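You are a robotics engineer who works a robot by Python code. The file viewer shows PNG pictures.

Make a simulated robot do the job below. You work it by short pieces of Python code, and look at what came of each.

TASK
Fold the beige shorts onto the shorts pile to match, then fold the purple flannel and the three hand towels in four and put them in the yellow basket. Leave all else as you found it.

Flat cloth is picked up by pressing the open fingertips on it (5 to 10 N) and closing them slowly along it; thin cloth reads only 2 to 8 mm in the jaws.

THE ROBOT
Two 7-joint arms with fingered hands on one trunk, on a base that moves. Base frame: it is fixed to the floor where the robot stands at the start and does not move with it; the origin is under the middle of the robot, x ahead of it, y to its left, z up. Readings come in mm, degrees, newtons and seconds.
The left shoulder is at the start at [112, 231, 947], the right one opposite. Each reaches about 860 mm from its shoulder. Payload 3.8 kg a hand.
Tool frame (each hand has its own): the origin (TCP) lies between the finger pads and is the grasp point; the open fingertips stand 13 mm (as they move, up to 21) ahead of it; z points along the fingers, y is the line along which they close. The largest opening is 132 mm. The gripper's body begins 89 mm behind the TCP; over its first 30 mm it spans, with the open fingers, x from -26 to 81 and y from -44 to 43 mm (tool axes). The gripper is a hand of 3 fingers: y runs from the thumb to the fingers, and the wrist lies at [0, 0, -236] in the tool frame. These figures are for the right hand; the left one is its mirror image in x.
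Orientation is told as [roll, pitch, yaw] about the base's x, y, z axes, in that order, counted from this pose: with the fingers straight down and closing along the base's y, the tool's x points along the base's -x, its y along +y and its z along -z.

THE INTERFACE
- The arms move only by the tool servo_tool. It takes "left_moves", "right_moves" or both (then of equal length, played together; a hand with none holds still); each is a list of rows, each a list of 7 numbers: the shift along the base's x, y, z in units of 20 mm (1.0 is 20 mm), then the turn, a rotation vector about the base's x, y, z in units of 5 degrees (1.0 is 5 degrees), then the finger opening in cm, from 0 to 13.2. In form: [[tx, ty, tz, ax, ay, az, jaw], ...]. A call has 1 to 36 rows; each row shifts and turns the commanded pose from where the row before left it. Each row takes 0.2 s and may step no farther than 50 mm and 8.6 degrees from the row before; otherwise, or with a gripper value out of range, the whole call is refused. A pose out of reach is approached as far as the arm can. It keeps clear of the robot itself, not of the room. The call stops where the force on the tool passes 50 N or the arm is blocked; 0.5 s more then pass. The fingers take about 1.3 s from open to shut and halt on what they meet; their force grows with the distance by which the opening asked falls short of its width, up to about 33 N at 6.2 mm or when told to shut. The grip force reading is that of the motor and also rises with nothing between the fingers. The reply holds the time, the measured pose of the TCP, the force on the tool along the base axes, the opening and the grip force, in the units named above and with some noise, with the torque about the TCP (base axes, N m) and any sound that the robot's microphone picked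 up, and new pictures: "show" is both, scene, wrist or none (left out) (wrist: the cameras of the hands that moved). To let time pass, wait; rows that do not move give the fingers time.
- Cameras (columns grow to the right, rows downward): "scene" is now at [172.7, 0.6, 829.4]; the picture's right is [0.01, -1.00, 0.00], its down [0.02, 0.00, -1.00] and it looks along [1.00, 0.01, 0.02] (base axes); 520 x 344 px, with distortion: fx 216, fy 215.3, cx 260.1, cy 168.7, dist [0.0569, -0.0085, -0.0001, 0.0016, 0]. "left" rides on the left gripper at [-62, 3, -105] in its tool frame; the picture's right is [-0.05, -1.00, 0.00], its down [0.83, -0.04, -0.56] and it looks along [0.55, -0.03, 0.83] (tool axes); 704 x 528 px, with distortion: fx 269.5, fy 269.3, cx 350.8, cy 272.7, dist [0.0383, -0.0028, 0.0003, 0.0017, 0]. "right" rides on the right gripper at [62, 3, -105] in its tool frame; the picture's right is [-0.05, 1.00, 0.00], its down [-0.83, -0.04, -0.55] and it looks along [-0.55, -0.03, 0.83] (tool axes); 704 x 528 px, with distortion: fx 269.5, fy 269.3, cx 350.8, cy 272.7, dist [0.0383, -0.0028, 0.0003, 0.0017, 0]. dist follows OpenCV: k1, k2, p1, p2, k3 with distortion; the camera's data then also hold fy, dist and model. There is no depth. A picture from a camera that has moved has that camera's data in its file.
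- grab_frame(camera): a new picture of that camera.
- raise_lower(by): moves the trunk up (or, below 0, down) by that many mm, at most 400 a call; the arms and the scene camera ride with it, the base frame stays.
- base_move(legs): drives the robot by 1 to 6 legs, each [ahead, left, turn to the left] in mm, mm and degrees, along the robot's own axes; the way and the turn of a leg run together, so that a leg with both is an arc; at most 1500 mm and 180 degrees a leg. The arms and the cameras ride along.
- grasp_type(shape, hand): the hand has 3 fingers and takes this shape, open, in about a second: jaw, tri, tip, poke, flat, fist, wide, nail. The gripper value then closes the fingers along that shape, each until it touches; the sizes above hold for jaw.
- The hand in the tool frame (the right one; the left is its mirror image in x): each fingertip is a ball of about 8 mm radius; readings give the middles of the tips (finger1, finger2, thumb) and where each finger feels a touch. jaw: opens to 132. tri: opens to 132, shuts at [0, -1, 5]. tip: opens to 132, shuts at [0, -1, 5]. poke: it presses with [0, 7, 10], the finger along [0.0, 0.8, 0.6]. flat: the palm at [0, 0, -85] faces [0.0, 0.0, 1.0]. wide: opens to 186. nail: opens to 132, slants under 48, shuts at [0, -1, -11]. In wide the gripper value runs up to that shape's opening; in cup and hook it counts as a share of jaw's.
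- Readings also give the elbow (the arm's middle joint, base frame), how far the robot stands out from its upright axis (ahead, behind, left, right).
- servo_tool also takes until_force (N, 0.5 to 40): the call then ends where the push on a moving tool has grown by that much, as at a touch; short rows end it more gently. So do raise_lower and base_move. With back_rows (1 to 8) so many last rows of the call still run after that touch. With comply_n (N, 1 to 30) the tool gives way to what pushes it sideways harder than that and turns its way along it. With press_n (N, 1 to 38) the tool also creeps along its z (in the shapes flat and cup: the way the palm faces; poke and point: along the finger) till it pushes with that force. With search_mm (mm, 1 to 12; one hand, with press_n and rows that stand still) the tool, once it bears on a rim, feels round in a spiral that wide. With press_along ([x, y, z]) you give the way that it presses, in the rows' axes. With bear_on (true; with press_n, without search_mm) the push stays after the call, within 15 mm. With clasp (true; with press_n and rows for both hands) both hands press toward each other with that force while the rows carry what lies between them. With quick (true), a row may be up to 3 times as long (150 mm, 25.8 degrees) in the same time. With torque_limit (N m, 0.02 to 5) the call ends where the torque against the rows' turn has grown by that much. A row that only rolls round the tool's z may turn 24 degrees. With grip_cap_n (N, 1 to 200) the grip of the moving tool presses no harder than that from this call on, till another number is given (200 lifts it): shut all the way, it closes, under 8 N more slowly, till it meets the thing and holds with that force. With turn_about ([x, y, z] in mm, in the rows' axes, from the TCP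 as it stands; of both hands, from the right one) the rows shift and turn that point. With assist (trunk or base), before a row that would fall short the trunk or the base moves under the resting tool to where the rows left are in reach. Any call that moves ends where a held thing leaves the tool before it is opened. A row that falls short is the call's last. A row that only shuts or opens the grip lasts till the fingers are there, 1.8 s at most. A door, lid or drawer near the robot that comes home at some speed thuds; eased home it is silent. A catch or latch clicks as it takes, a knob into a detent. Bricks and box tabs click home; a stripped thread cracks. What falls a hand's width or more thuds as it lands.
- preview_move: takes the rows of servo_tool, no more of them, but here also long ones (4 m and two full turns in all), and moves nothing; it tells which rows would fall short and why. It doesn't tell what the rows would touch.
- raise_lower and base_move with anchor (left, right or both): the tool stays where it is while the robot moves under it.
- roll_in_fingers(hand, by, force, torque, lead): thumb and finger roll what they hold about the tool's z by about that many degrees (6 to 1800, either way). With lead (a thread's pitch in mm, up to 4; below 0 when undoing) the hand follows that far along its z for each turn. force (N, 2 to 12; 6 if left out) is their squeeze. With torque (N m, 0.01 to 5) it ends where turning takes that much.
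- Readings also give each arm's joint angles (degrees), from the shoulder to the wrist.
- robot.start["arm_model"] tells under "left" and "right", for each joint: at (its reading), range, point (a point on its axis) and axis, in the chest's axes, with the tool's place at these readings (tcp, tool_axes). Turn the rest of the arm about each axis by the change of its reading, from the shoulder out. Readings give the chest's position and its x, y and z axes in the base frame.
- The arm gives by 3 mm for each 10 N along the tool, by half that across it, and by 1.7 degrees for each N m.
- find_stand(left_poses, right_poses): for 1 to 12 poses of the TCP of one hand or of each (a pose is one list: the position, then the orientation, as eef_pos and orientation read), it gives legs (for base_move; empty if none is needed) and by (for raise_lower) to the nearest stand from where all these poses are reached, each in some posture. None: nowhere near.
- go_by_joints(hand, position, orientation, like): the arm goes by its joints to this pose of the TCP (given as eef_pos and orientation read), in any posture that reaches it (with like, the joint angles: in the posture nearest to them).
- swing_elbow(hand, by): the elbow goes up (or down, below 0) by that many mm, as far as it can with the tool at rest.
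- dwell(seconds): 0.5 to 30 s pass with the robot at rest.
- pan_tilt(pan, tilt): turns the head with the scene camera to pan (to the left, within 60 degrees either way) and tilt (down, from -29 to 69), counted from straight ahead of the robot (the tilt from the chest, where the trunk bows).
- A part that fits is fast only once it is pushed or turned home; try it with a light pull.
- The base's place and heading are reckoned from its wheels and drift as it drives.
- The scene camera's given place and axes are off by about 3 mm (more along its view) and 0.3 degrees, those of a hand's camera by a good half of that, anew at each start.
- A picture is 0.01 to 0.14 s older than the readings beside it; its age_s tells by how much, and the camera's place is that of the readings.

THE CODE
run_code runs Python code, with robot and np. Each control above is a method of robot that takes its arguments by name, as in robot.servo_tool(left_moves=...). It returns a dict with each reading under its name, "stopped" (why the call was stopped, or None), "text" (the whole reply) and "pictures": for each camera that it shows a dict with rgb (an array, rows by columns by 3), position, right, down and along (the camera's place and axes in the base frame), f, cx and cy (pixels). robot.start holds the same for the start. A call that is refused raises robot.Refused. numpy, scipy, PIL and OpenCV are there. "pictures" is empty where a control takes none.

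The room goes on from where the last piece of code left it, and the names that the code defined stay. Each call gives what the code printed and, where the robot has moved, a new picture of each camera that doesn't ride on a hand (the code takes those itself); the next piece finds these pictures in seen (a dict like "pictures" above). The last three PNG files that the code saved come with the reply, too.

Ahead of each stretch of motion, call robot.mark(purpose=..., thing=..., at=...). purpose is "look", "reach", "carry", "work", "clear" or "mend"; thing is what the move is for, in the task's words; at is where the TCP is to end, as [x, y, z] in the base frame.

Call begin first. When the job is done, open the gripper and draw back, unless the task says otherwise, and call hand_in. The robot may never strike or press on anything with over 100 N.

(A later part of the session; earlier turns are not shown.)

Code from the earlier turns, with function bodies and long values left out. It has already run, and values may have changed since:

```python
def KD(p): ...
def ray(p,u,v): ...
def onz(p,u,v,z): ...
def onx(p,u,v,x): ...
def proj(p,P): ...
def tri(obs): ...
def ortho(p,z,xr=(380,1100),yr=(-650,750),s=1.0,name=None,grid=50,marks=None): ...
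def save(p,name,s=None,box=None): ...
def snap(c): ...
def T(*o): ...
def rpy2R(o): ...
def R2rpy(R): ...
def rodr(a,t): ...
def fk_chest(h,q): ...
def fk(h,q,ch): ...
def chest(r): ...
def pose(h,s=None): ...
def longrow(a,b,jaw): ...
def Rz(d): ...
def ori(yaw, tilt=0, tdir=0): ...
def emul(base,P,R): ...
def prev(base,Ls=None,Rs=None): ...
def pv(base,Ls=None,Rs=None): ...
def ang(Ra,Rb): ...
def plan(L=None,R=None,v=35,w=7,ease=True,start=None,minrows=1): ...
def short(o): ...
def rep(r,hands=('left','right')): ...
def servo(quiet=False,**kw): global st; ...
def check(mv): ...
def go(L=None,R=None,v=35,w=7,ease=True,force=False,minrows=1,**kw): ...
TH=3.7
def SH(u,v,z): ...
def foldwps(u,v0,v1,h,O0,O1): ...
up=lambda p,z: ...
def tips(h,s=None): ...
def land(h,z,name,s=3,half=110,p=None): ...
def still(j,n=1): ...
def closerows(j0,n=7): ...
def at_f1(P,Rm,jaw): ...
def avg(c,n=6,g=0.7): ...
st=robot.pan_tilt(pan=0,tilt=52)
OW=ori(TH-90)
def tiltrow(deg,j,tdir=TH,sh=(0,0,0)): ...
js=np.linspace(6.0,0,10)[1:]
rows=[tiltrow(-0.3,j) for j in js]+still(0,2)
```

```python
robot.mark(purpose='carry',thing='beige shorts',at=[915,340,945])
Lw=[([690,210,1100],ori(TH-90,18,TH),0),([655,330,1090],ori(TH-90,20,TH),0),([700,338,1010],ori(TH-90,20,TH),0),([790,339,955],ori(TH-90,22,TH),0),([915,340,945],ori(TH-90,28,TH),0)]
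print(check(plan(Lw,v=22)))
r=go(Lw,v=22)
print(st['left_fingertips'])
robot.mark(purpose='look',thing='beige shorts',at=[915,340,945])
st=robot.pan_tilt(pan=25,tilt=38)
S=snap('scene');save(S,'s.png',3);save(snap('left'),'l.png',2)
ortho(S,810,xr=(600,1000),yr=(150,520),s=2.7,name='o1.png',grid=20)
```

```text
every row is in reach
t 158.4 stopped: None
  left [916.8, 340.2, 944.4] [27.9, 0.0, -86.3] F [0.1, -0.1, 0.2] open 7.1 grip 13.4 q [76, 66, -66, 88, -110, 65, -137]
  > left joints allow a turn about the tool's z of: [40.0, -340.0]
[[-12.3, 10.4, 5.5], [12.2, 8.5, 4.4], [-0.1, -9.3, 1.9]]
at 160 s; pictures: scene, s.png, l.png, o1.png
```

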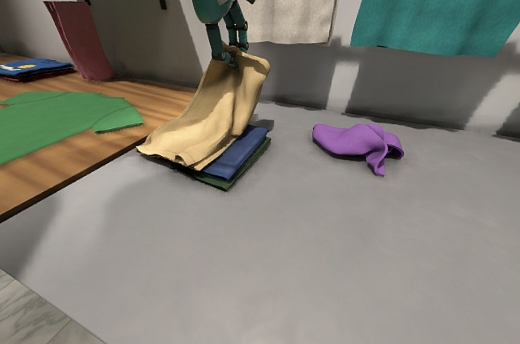

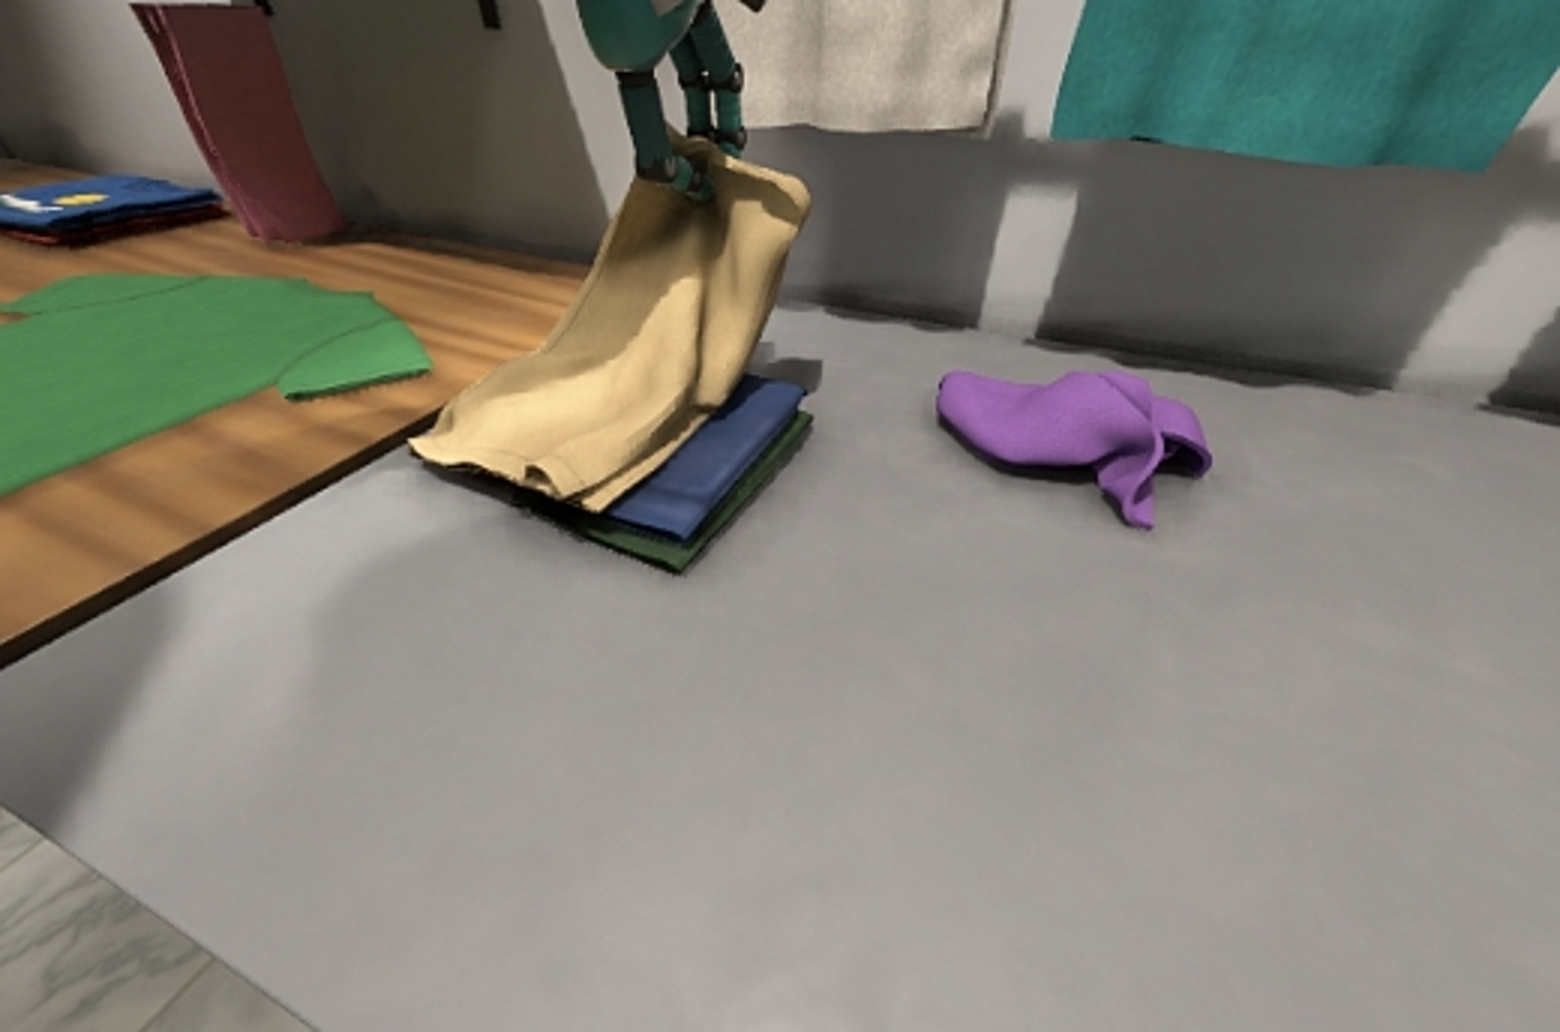

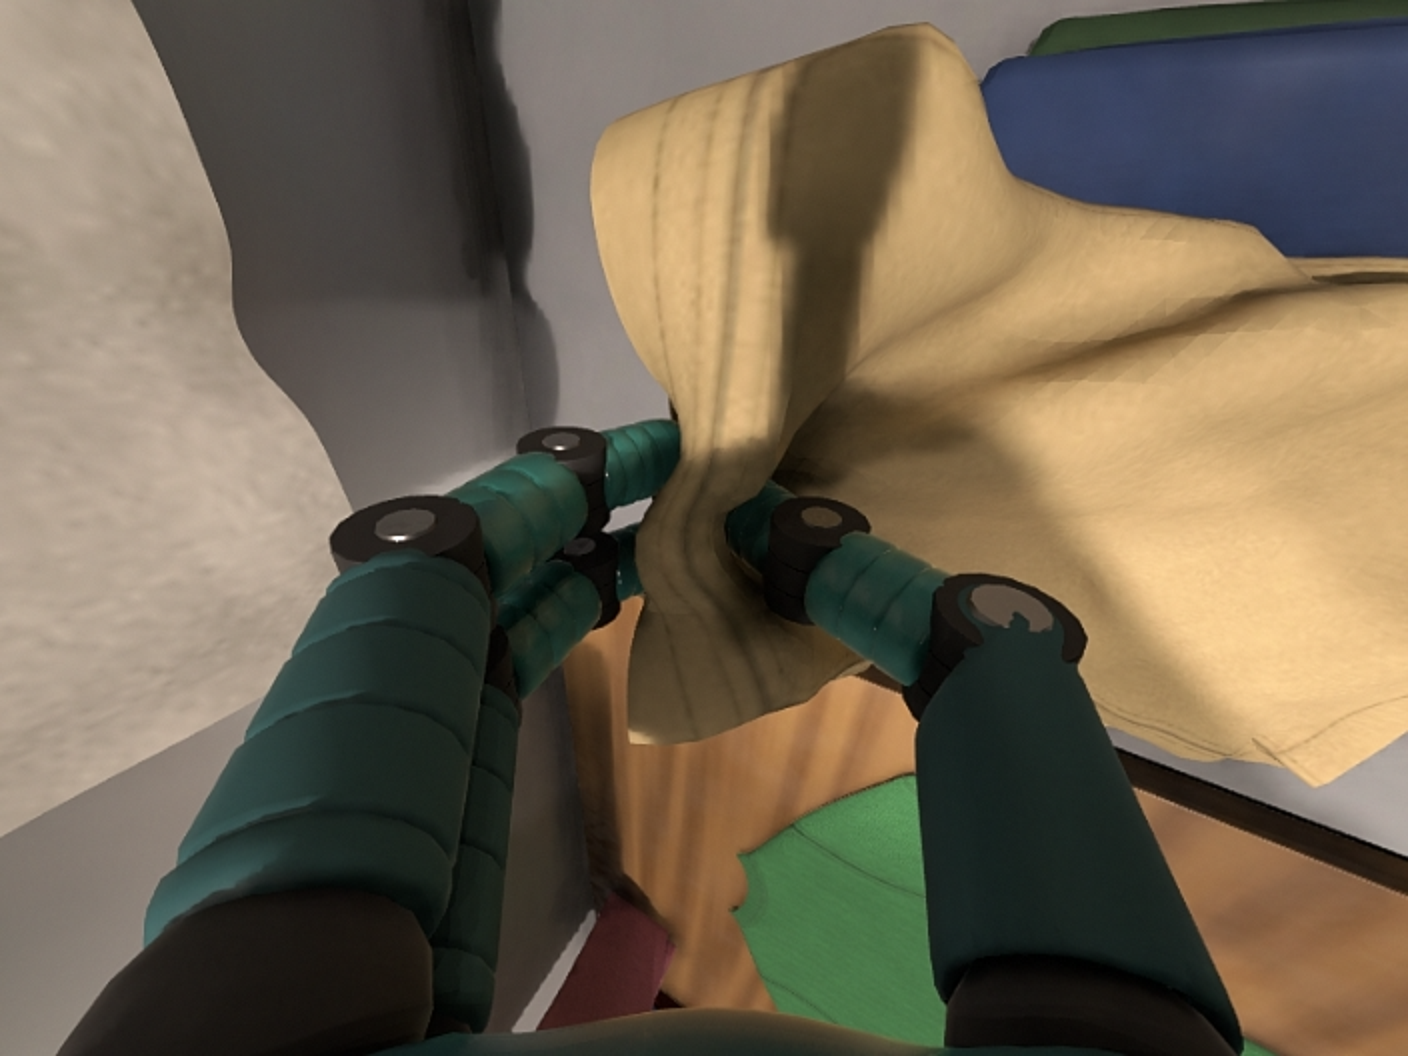

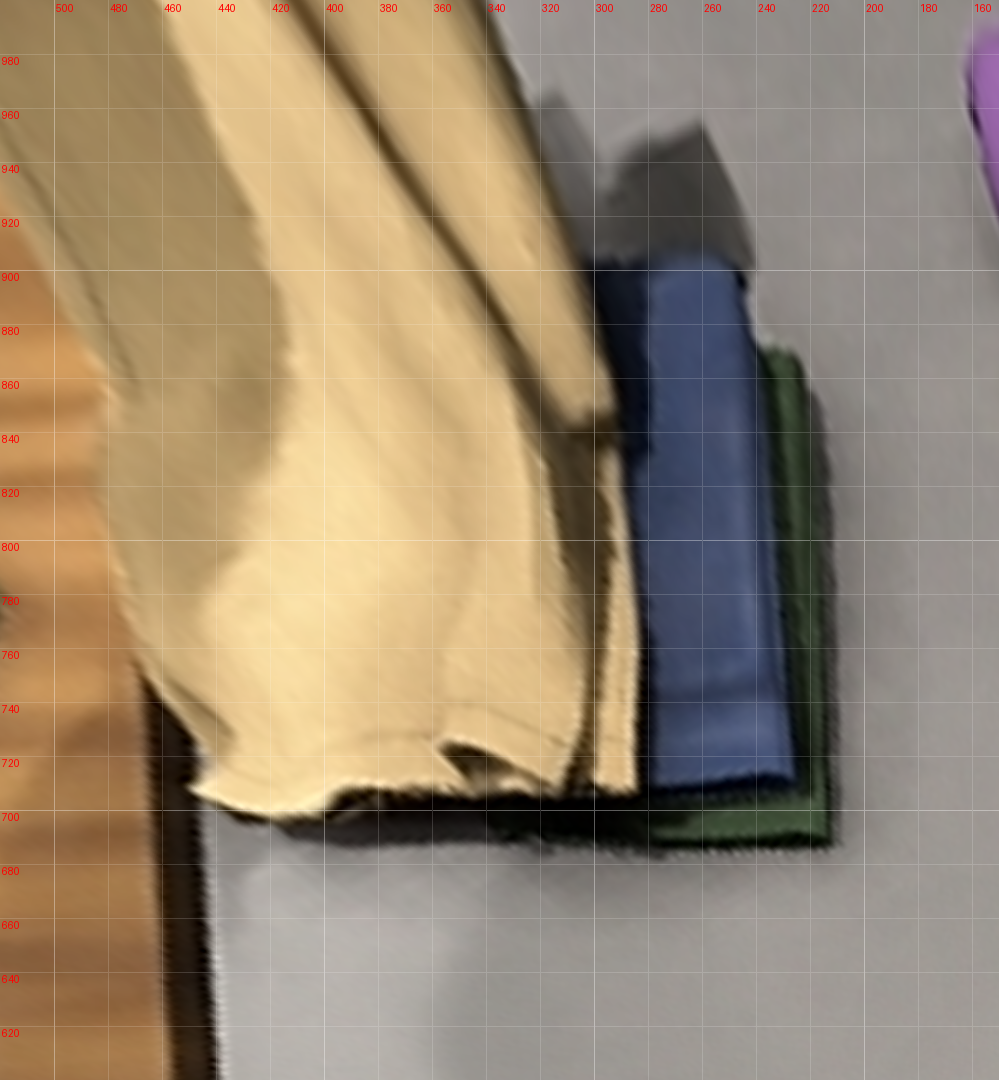

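```python
robot.mark(purpose='carry',thing='beige shorts',at=[880,298,1022])
r=go([([900,312,990],ori(TH-90,28,TH),0),([880,298,1022],ori(TH-90,28,TH),0)],v=14)
S=snap('scene');save(S,'s.png',3)
ortho(S,810,xr=(600,1000),yr=(150,520),s=2.7,name='o1.png',grid=20)
```

```text
t 162.6 stopped: None
  left [880.4, 297.5, 1023.3] [28.1, 0.0, -86.3] F [-0.3, -0.6, -1.1] open 7.1 grip 14.2 q [83, 69, -63, 100, -107, 75, -128]
  > left joints allow a turn about the tool's z of: [40.0, -330.0]
at 163 s; pictures: scene, s.png, o1.png
```

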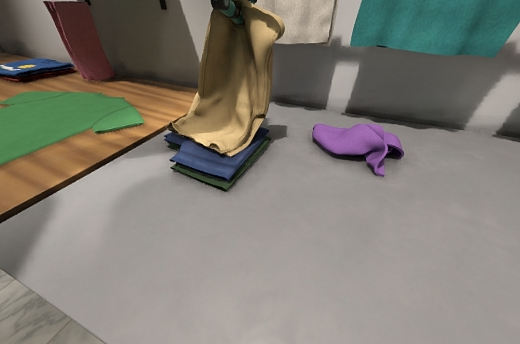

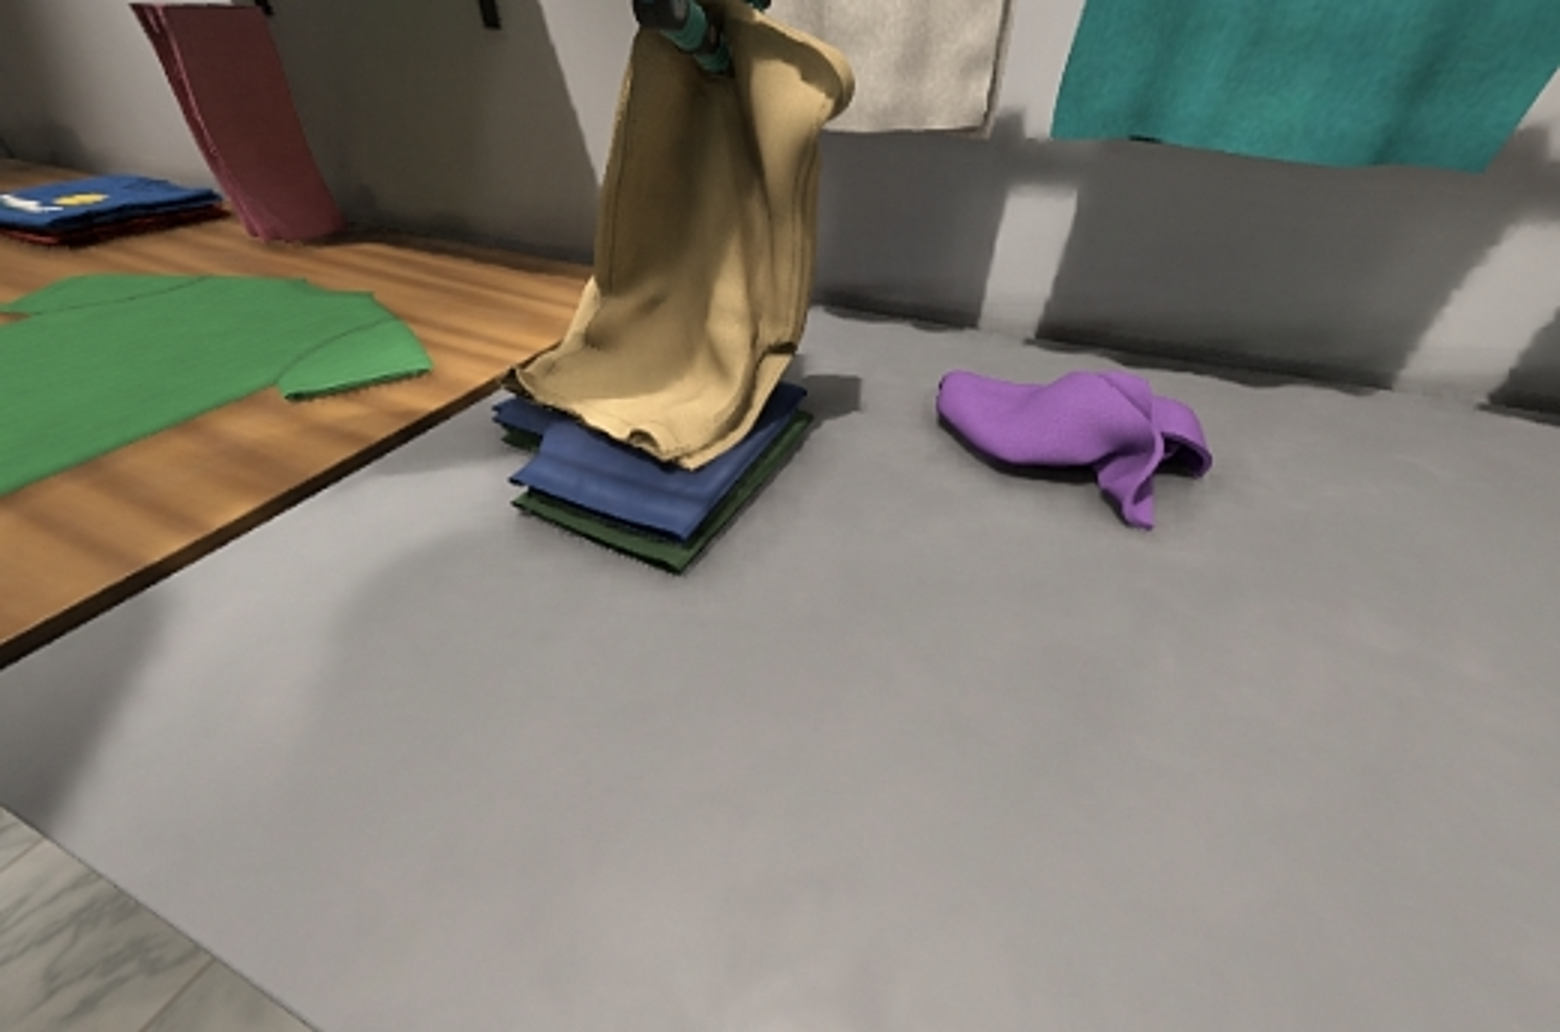

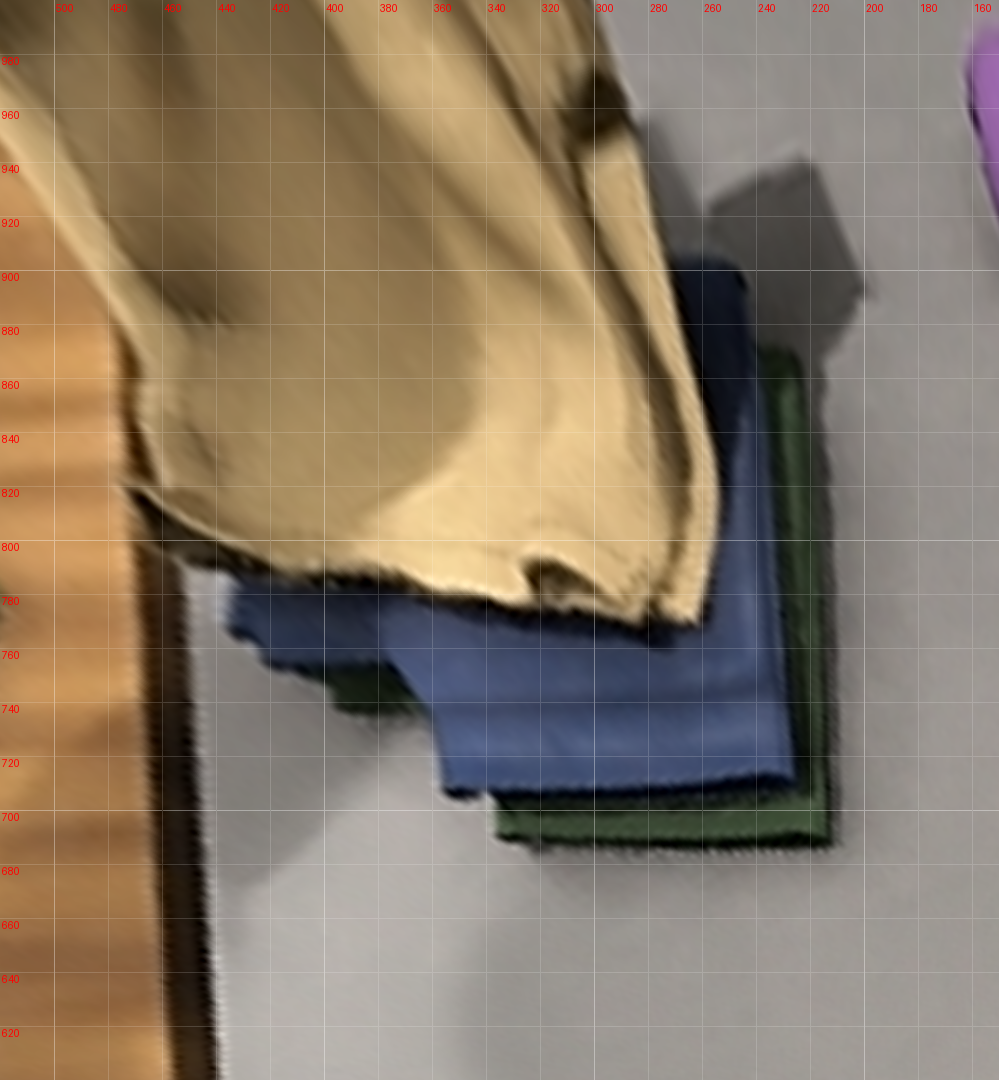

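```python
robot.mark(purpose='work',thing='beige shorts',at=[905,338,930])
r=go([([905,325,985],ori(TH-90,30,TH),0),([915,340,955],ori(TH-90,32,TH),0),([905,340,928],ori(TH-90,35,TH),0)],v=14)
S=snap('scene');save(S,'s.png',box=(110,0,330,200))
ortho(S,812,xr=(600,1000),yr=(150,520),s=2.7,name='o1.png',grid=20);save(snap('left'),'l.png',1.5)
```

```text
t 165.4 stopped: None
  left [904.5, 340.1, 927.3] [35.2, 0.3, -86.2] F [0.2, 0.2, -1.2] open 7.1 grip 13.8 q [71, 69, -66, 97, -122, 58, -127]
  > left joints allow a turn about the tool's z of: [50.0, -340.0]
at 165 s; pictures: scene, s.png, o1.png, l.png
```

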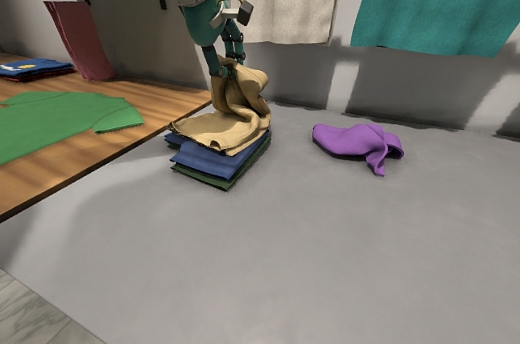

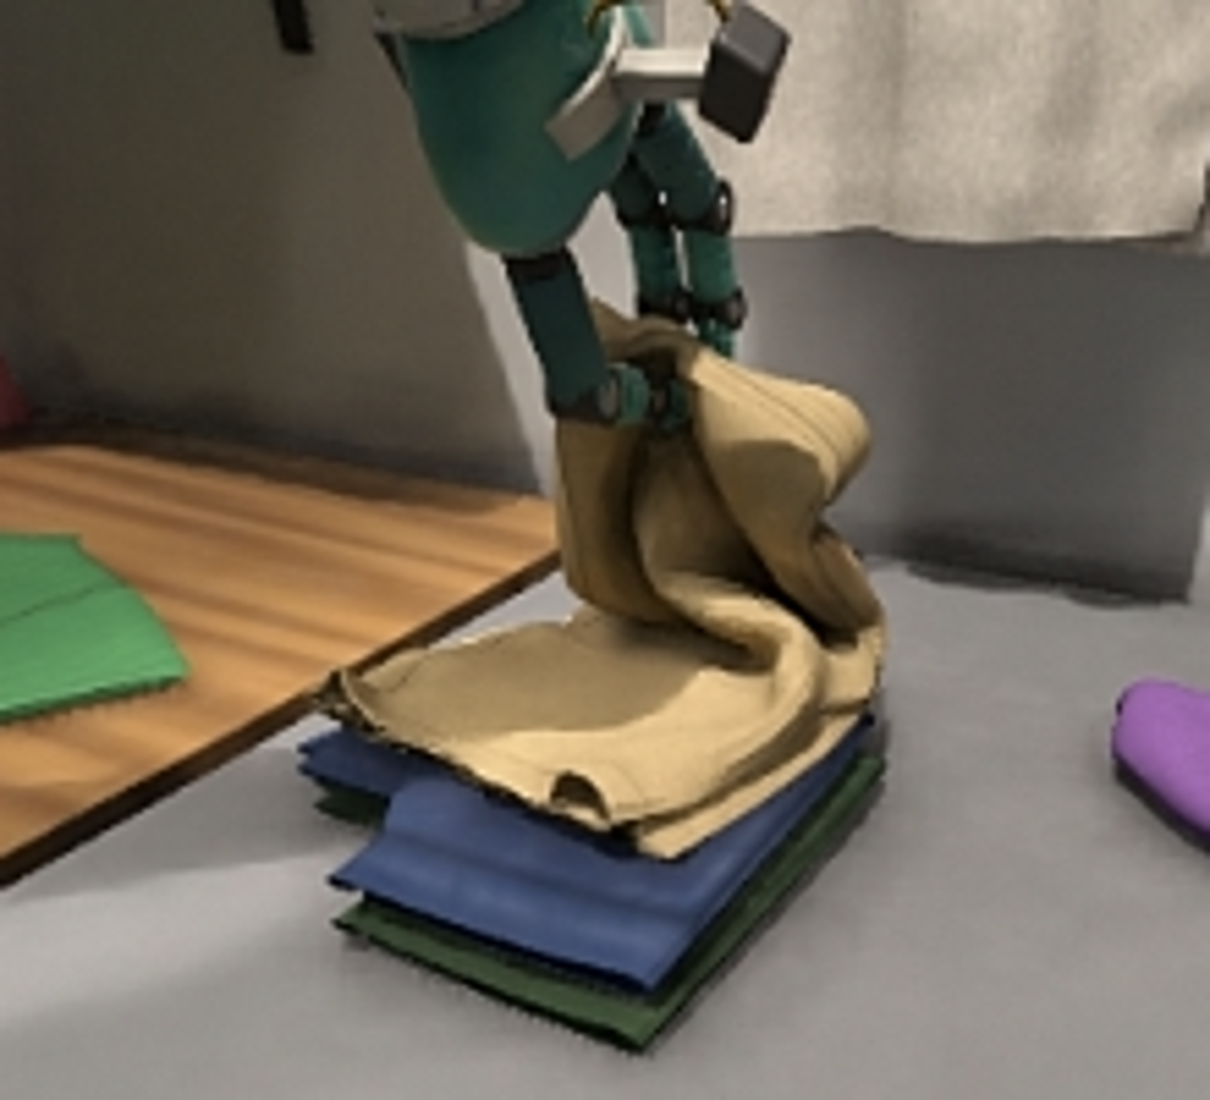

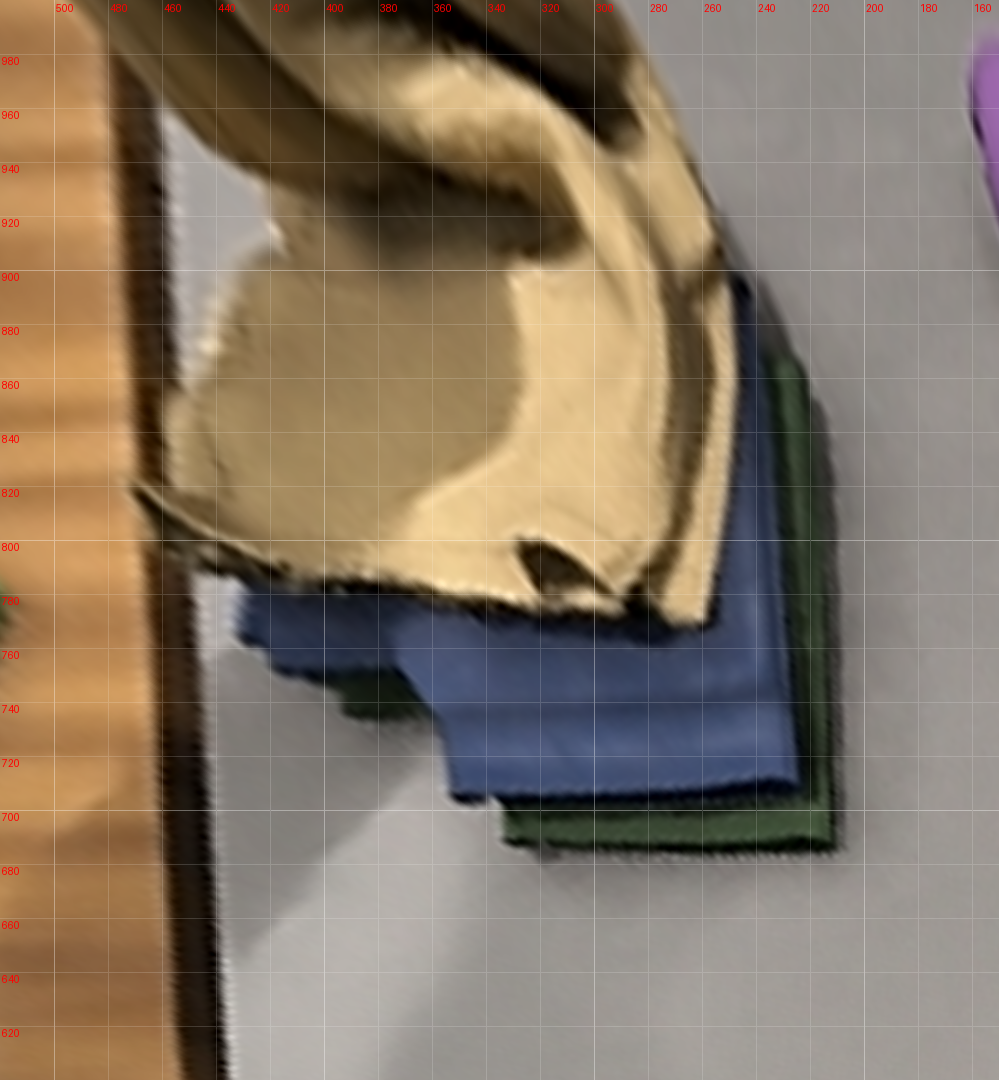

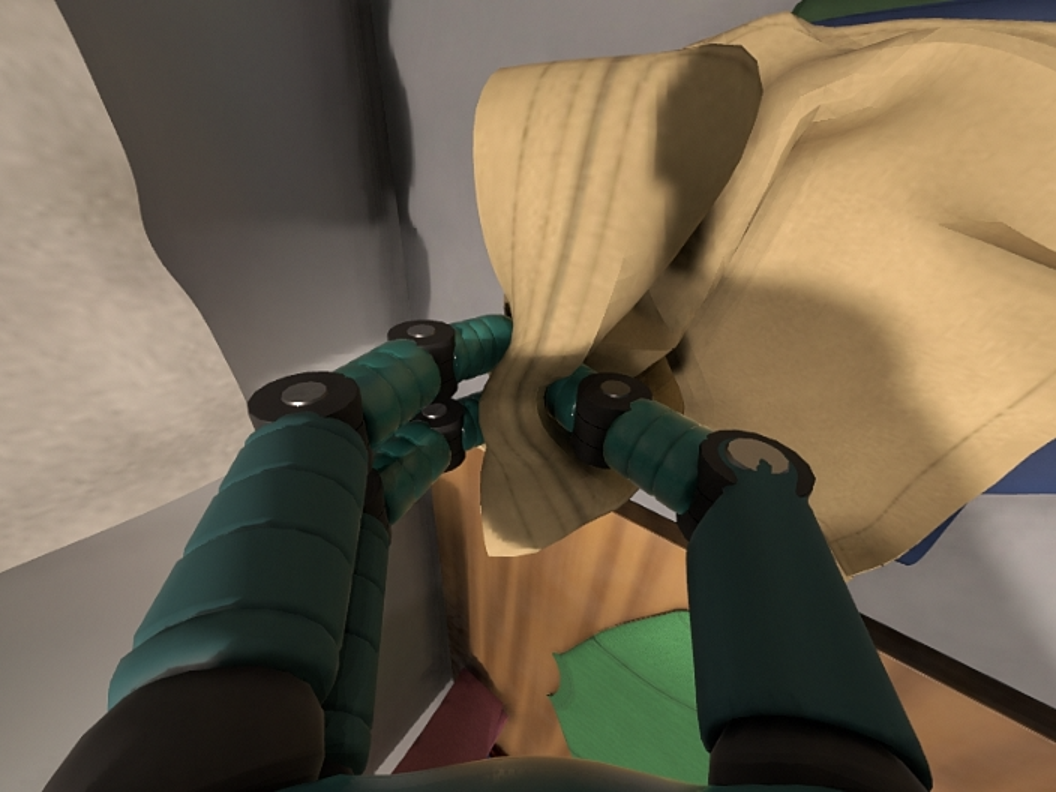

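```python
robot.mark(purpose='mend',thing='beige shorts',at=[950,321,945])
Lw=[([875,312,1020],ori(TH-90,28,TH),0),([800,305,1112],ori(TH-90,22,TH),0),([720,302,1115],ori(TH-90,20,TH),0),([668,300,1085],ori(TH-90,20,TH),0),([710,303,1008],ori(TH-90,20,TH),0),([800,310,955],ori(TH-90,22,TH),0),([950,321,945],ori(TH-90,28,TH),0)]
print(check(plan(Lw,v=22)))
r=go(Lw,v=22)
S=snap('scene');save(S,'s.png',box=(90,0,330,210))
ortho(S,812,xr=(600,1000),yr=(150,520),s=2.7,name='o1.png',grid=20);save(snap('left'),'l.png',1.5)
```

```text
every row is in reach
t 172.6 stopped: None
  left [949.7, 320.6, 946.0] [27.7, -0.3, -86.4] F [0.2, -0.2, -0.5] open 7.0 grip 13.1 q [79, 59, -65, 79, -110, 66, -140]
  > left joints allow a turn about the tool's z of: [30.0, -340.0]
at 173 s; pictures: scene, s.png, o1.png, l.png
```

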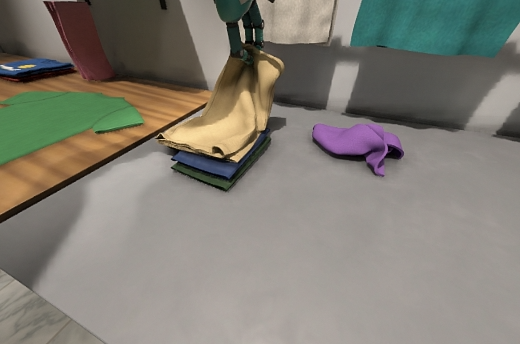

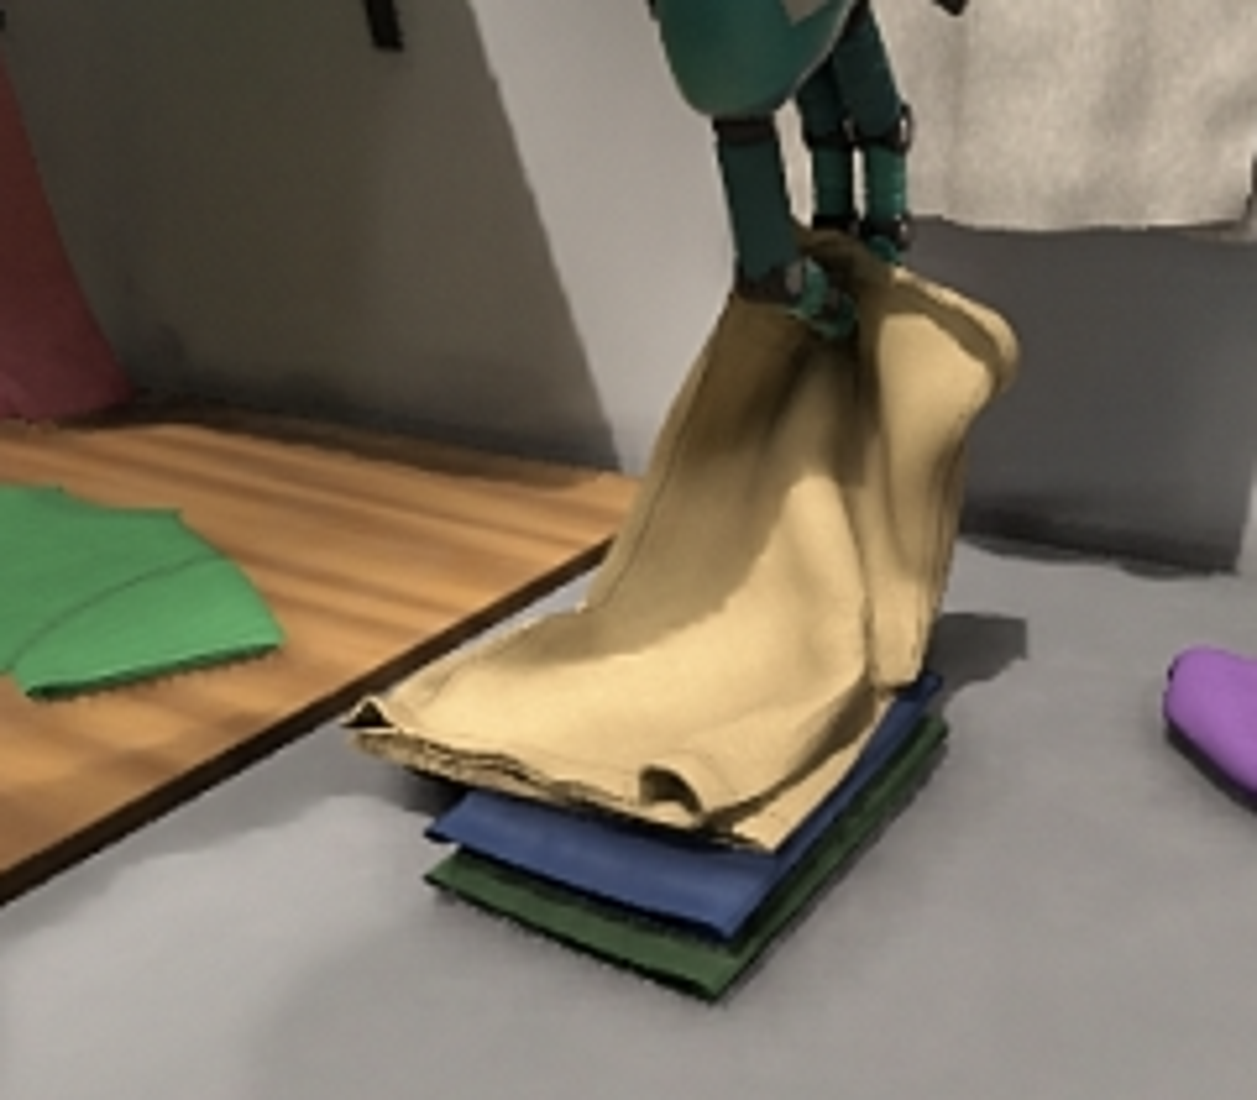

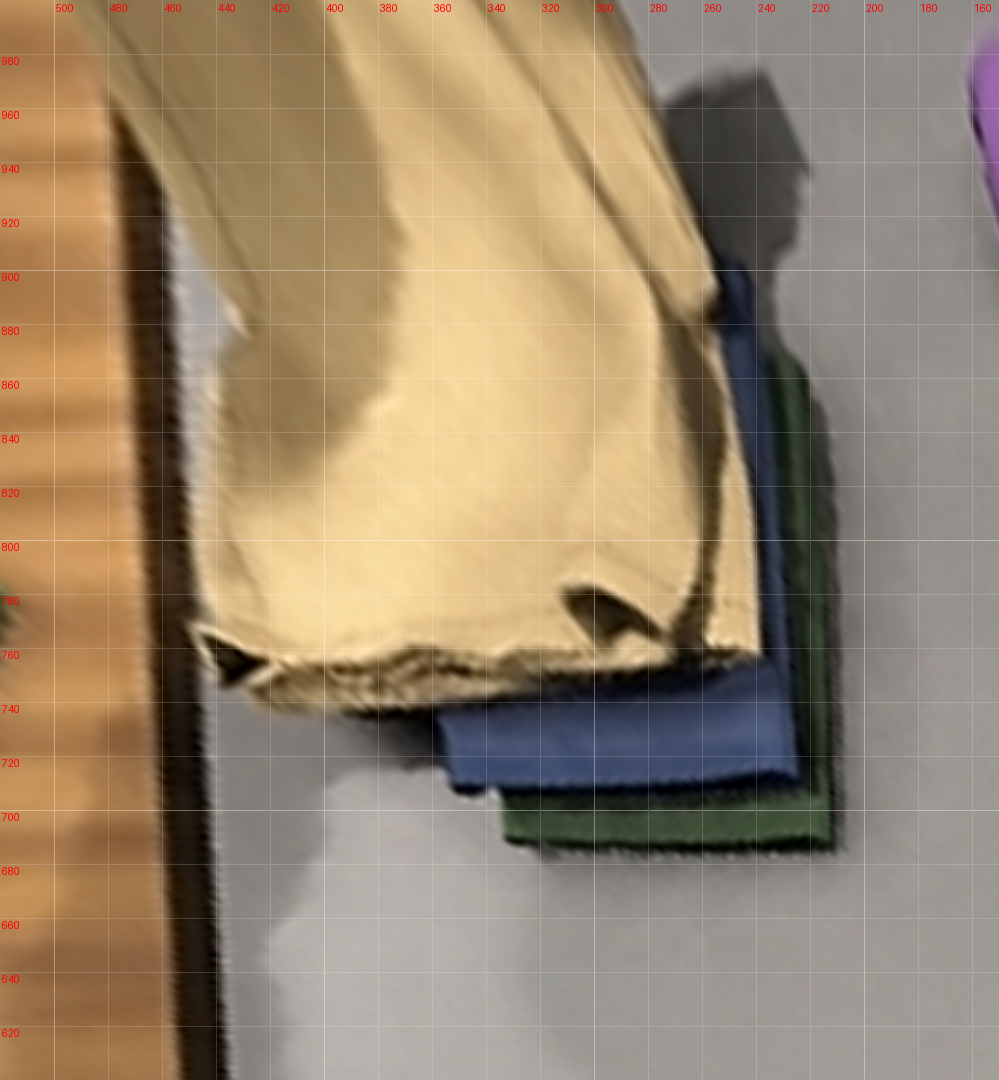

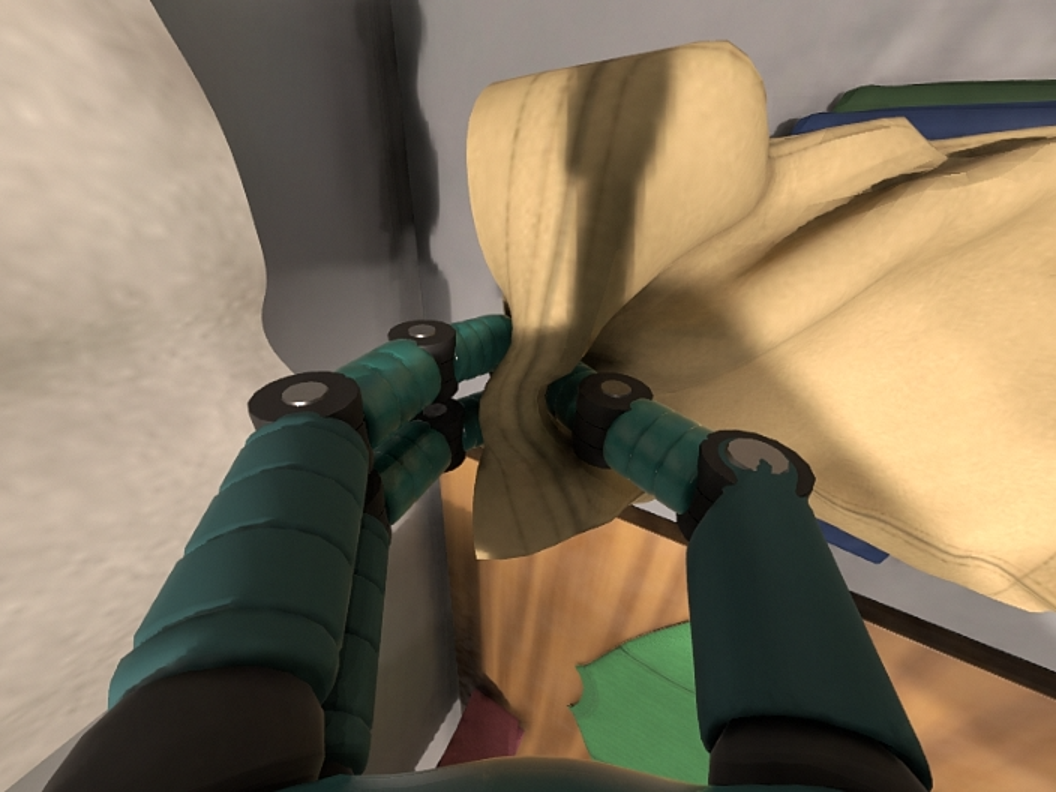

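```python
robot.mark(purpose='work',thing='beige shorts',at=[782,317,848])
Lw=[([958,322,948],ori(TH-90,30,TH),0),([905,323,950],ori(TH-90,35,TH),0),([850,321,922],ori(TH-90,40,TH),0),([808,319,884],ori(TH-90,44,TH),0),([782,317,850],ori(TH-90,46,TH),0)]
r=go(Lw,v=16)
S=snap('scene');save(S,'s.png',box=(90,0,330,210))
ortho(S,820,xr=(600,1000),yr=(150,520),s=2.7,name='o1.png',grid=20);save(snap('left'),'l.png',1.5)
```

```text
t 176.5 stopped: None
  left [783.0, 318.1, 848.7] [46.3, 0.0, -86.5] F [0.5, -0.5, -0.2] open 7.4 grip 13.4 q [49, 76, -67, 125, -164, 58, -94]
  > left joints allow a turn about the tool's z of: [80.0, -320.0]
at 177 s; pictures: scene, s.png, o1.png, l.png
```

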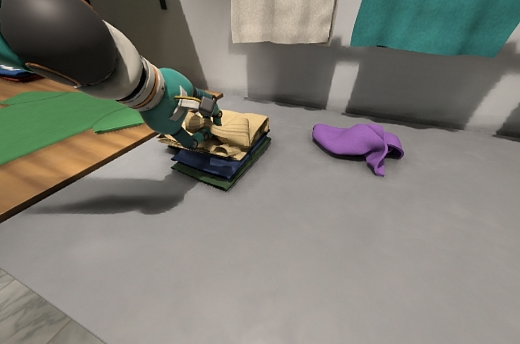

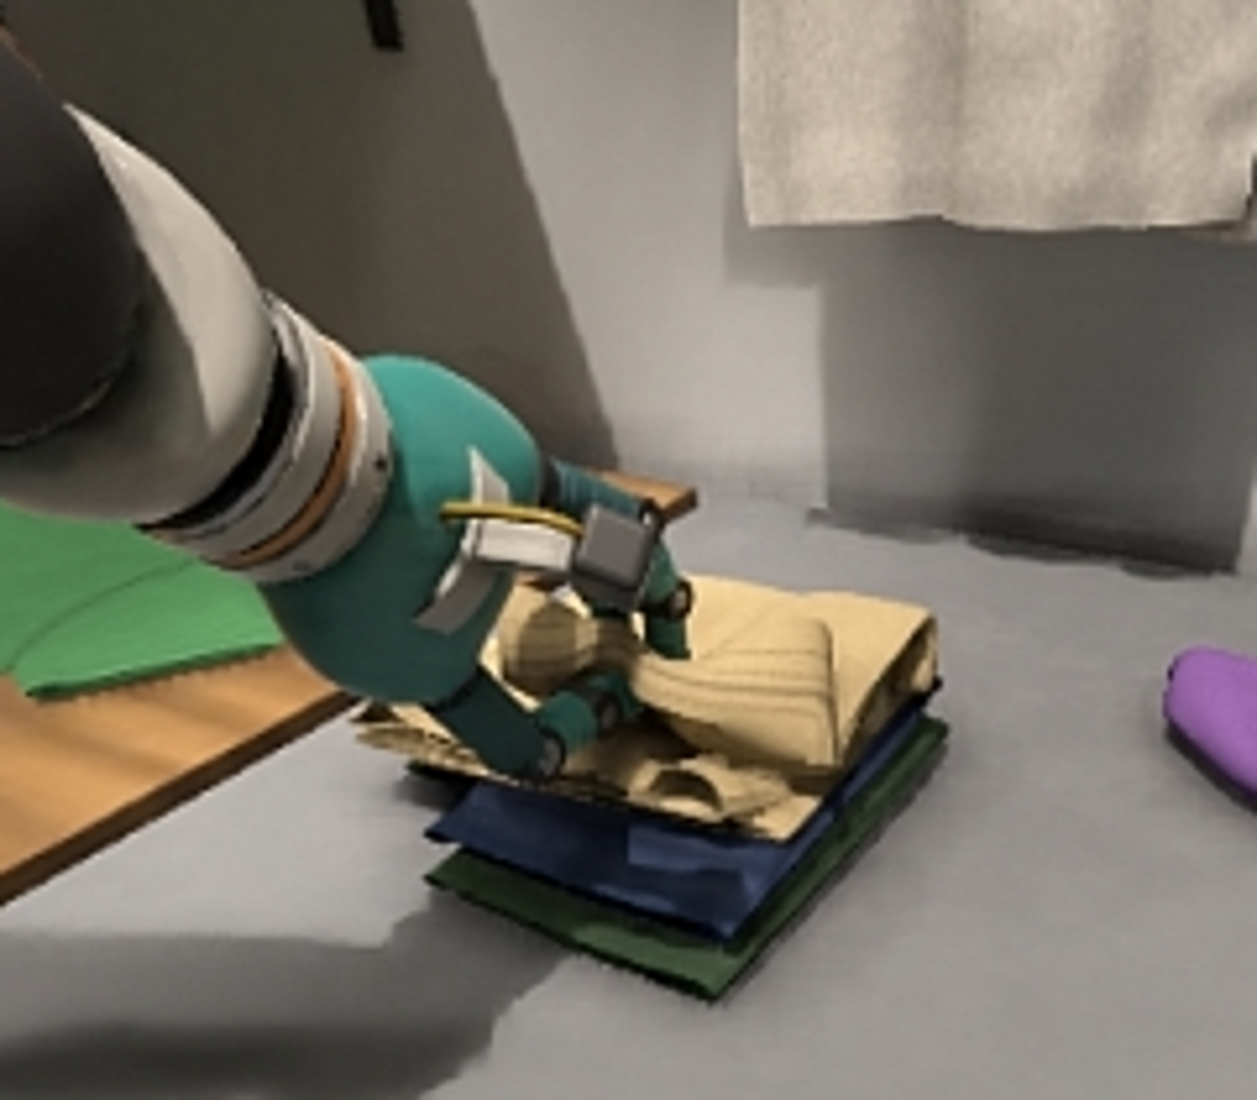

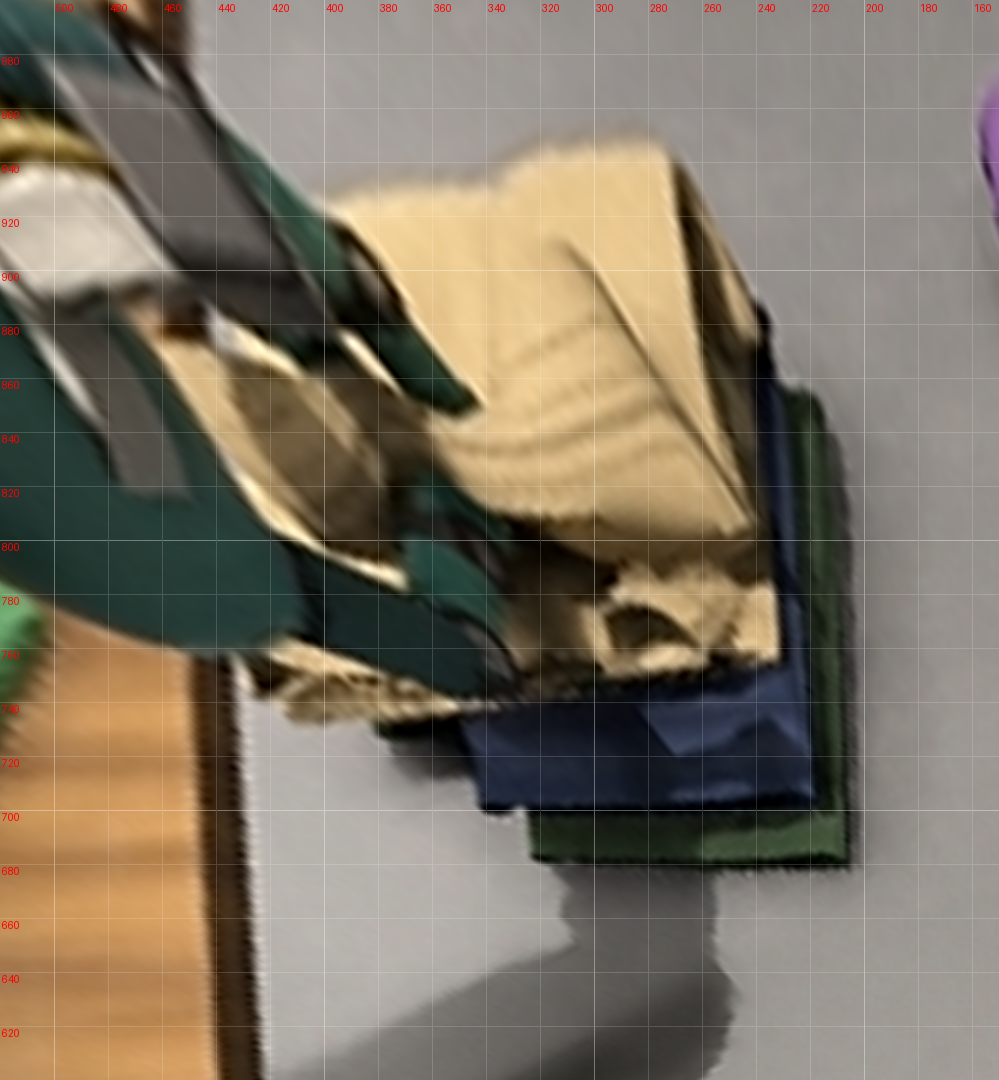

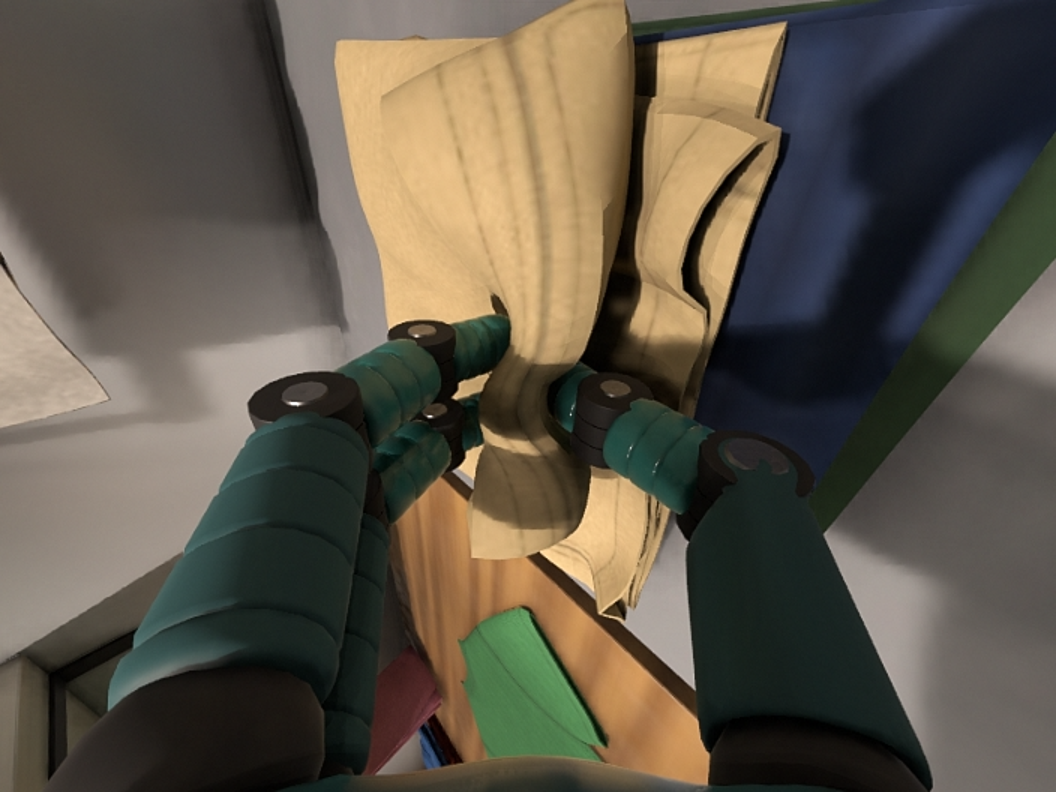

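```python
def at_fg(P,Rm,jaw): return (np.array(P,float)-Rm@np.array([0,jaw*5+8,5]),Rm,jaw)
print(tips('left'))
robot.mark(purpose='clear',thing='beige shorts',at=[660,312,900])
Lw=[at_fg([790,318,850],ori(TH-90,30,TH),1.8),at_fg([788,318,846],ori(TH-90,15,TH),3.6),at_fg([786,318,843],ori(TH-90,8,TH),5)]
r=go(Lw,v=10,w=5,ease=False)
save(snap('left'),'l0.png',1.5)
Lw=[at_fg([750,316,838],ori(TH-90,5,TH),5),at_fg([705,313,838],ori(TH-90,5,TH),5),at_fg([685,312,900],ori(TH-90,5,TH),5)]
r=go(Lw,v=14)
S=snap('scene');save(S,'s.png',box=(90,0,330,210))
save(snap('left'),'l.png',1.5)
```

```text
[[794.9 306.5 852.4]
 [791.3 330.8 851.8]
 [778.  317.7 840.7]]
t 178.7 stopped: None
  left [753.7, 314.0, 843.3] [7.7, -0.1, -86.2] F [0.7, 0.1, 1.3] open 48.8 grip 0.0 q [67, 71, -70, 108, -105, 71, -126]
  > left joints allow a turn about the tool's z of: [40.0, -320.0]
t 181.8 stopped: None
  left [649.3, 311.3, 903.8] [5.1, 0.2, -86.1] F [-0.1, -1.1, -0.1] open 49.3 grip 0.1 q [67, 86, -66, 131, -99, 76, -117]
  > left joints allow a turn about the tool's z of: [50.0, -290.0]
at 182 s; pictures: scene, l0.png, s.png, l.png
```

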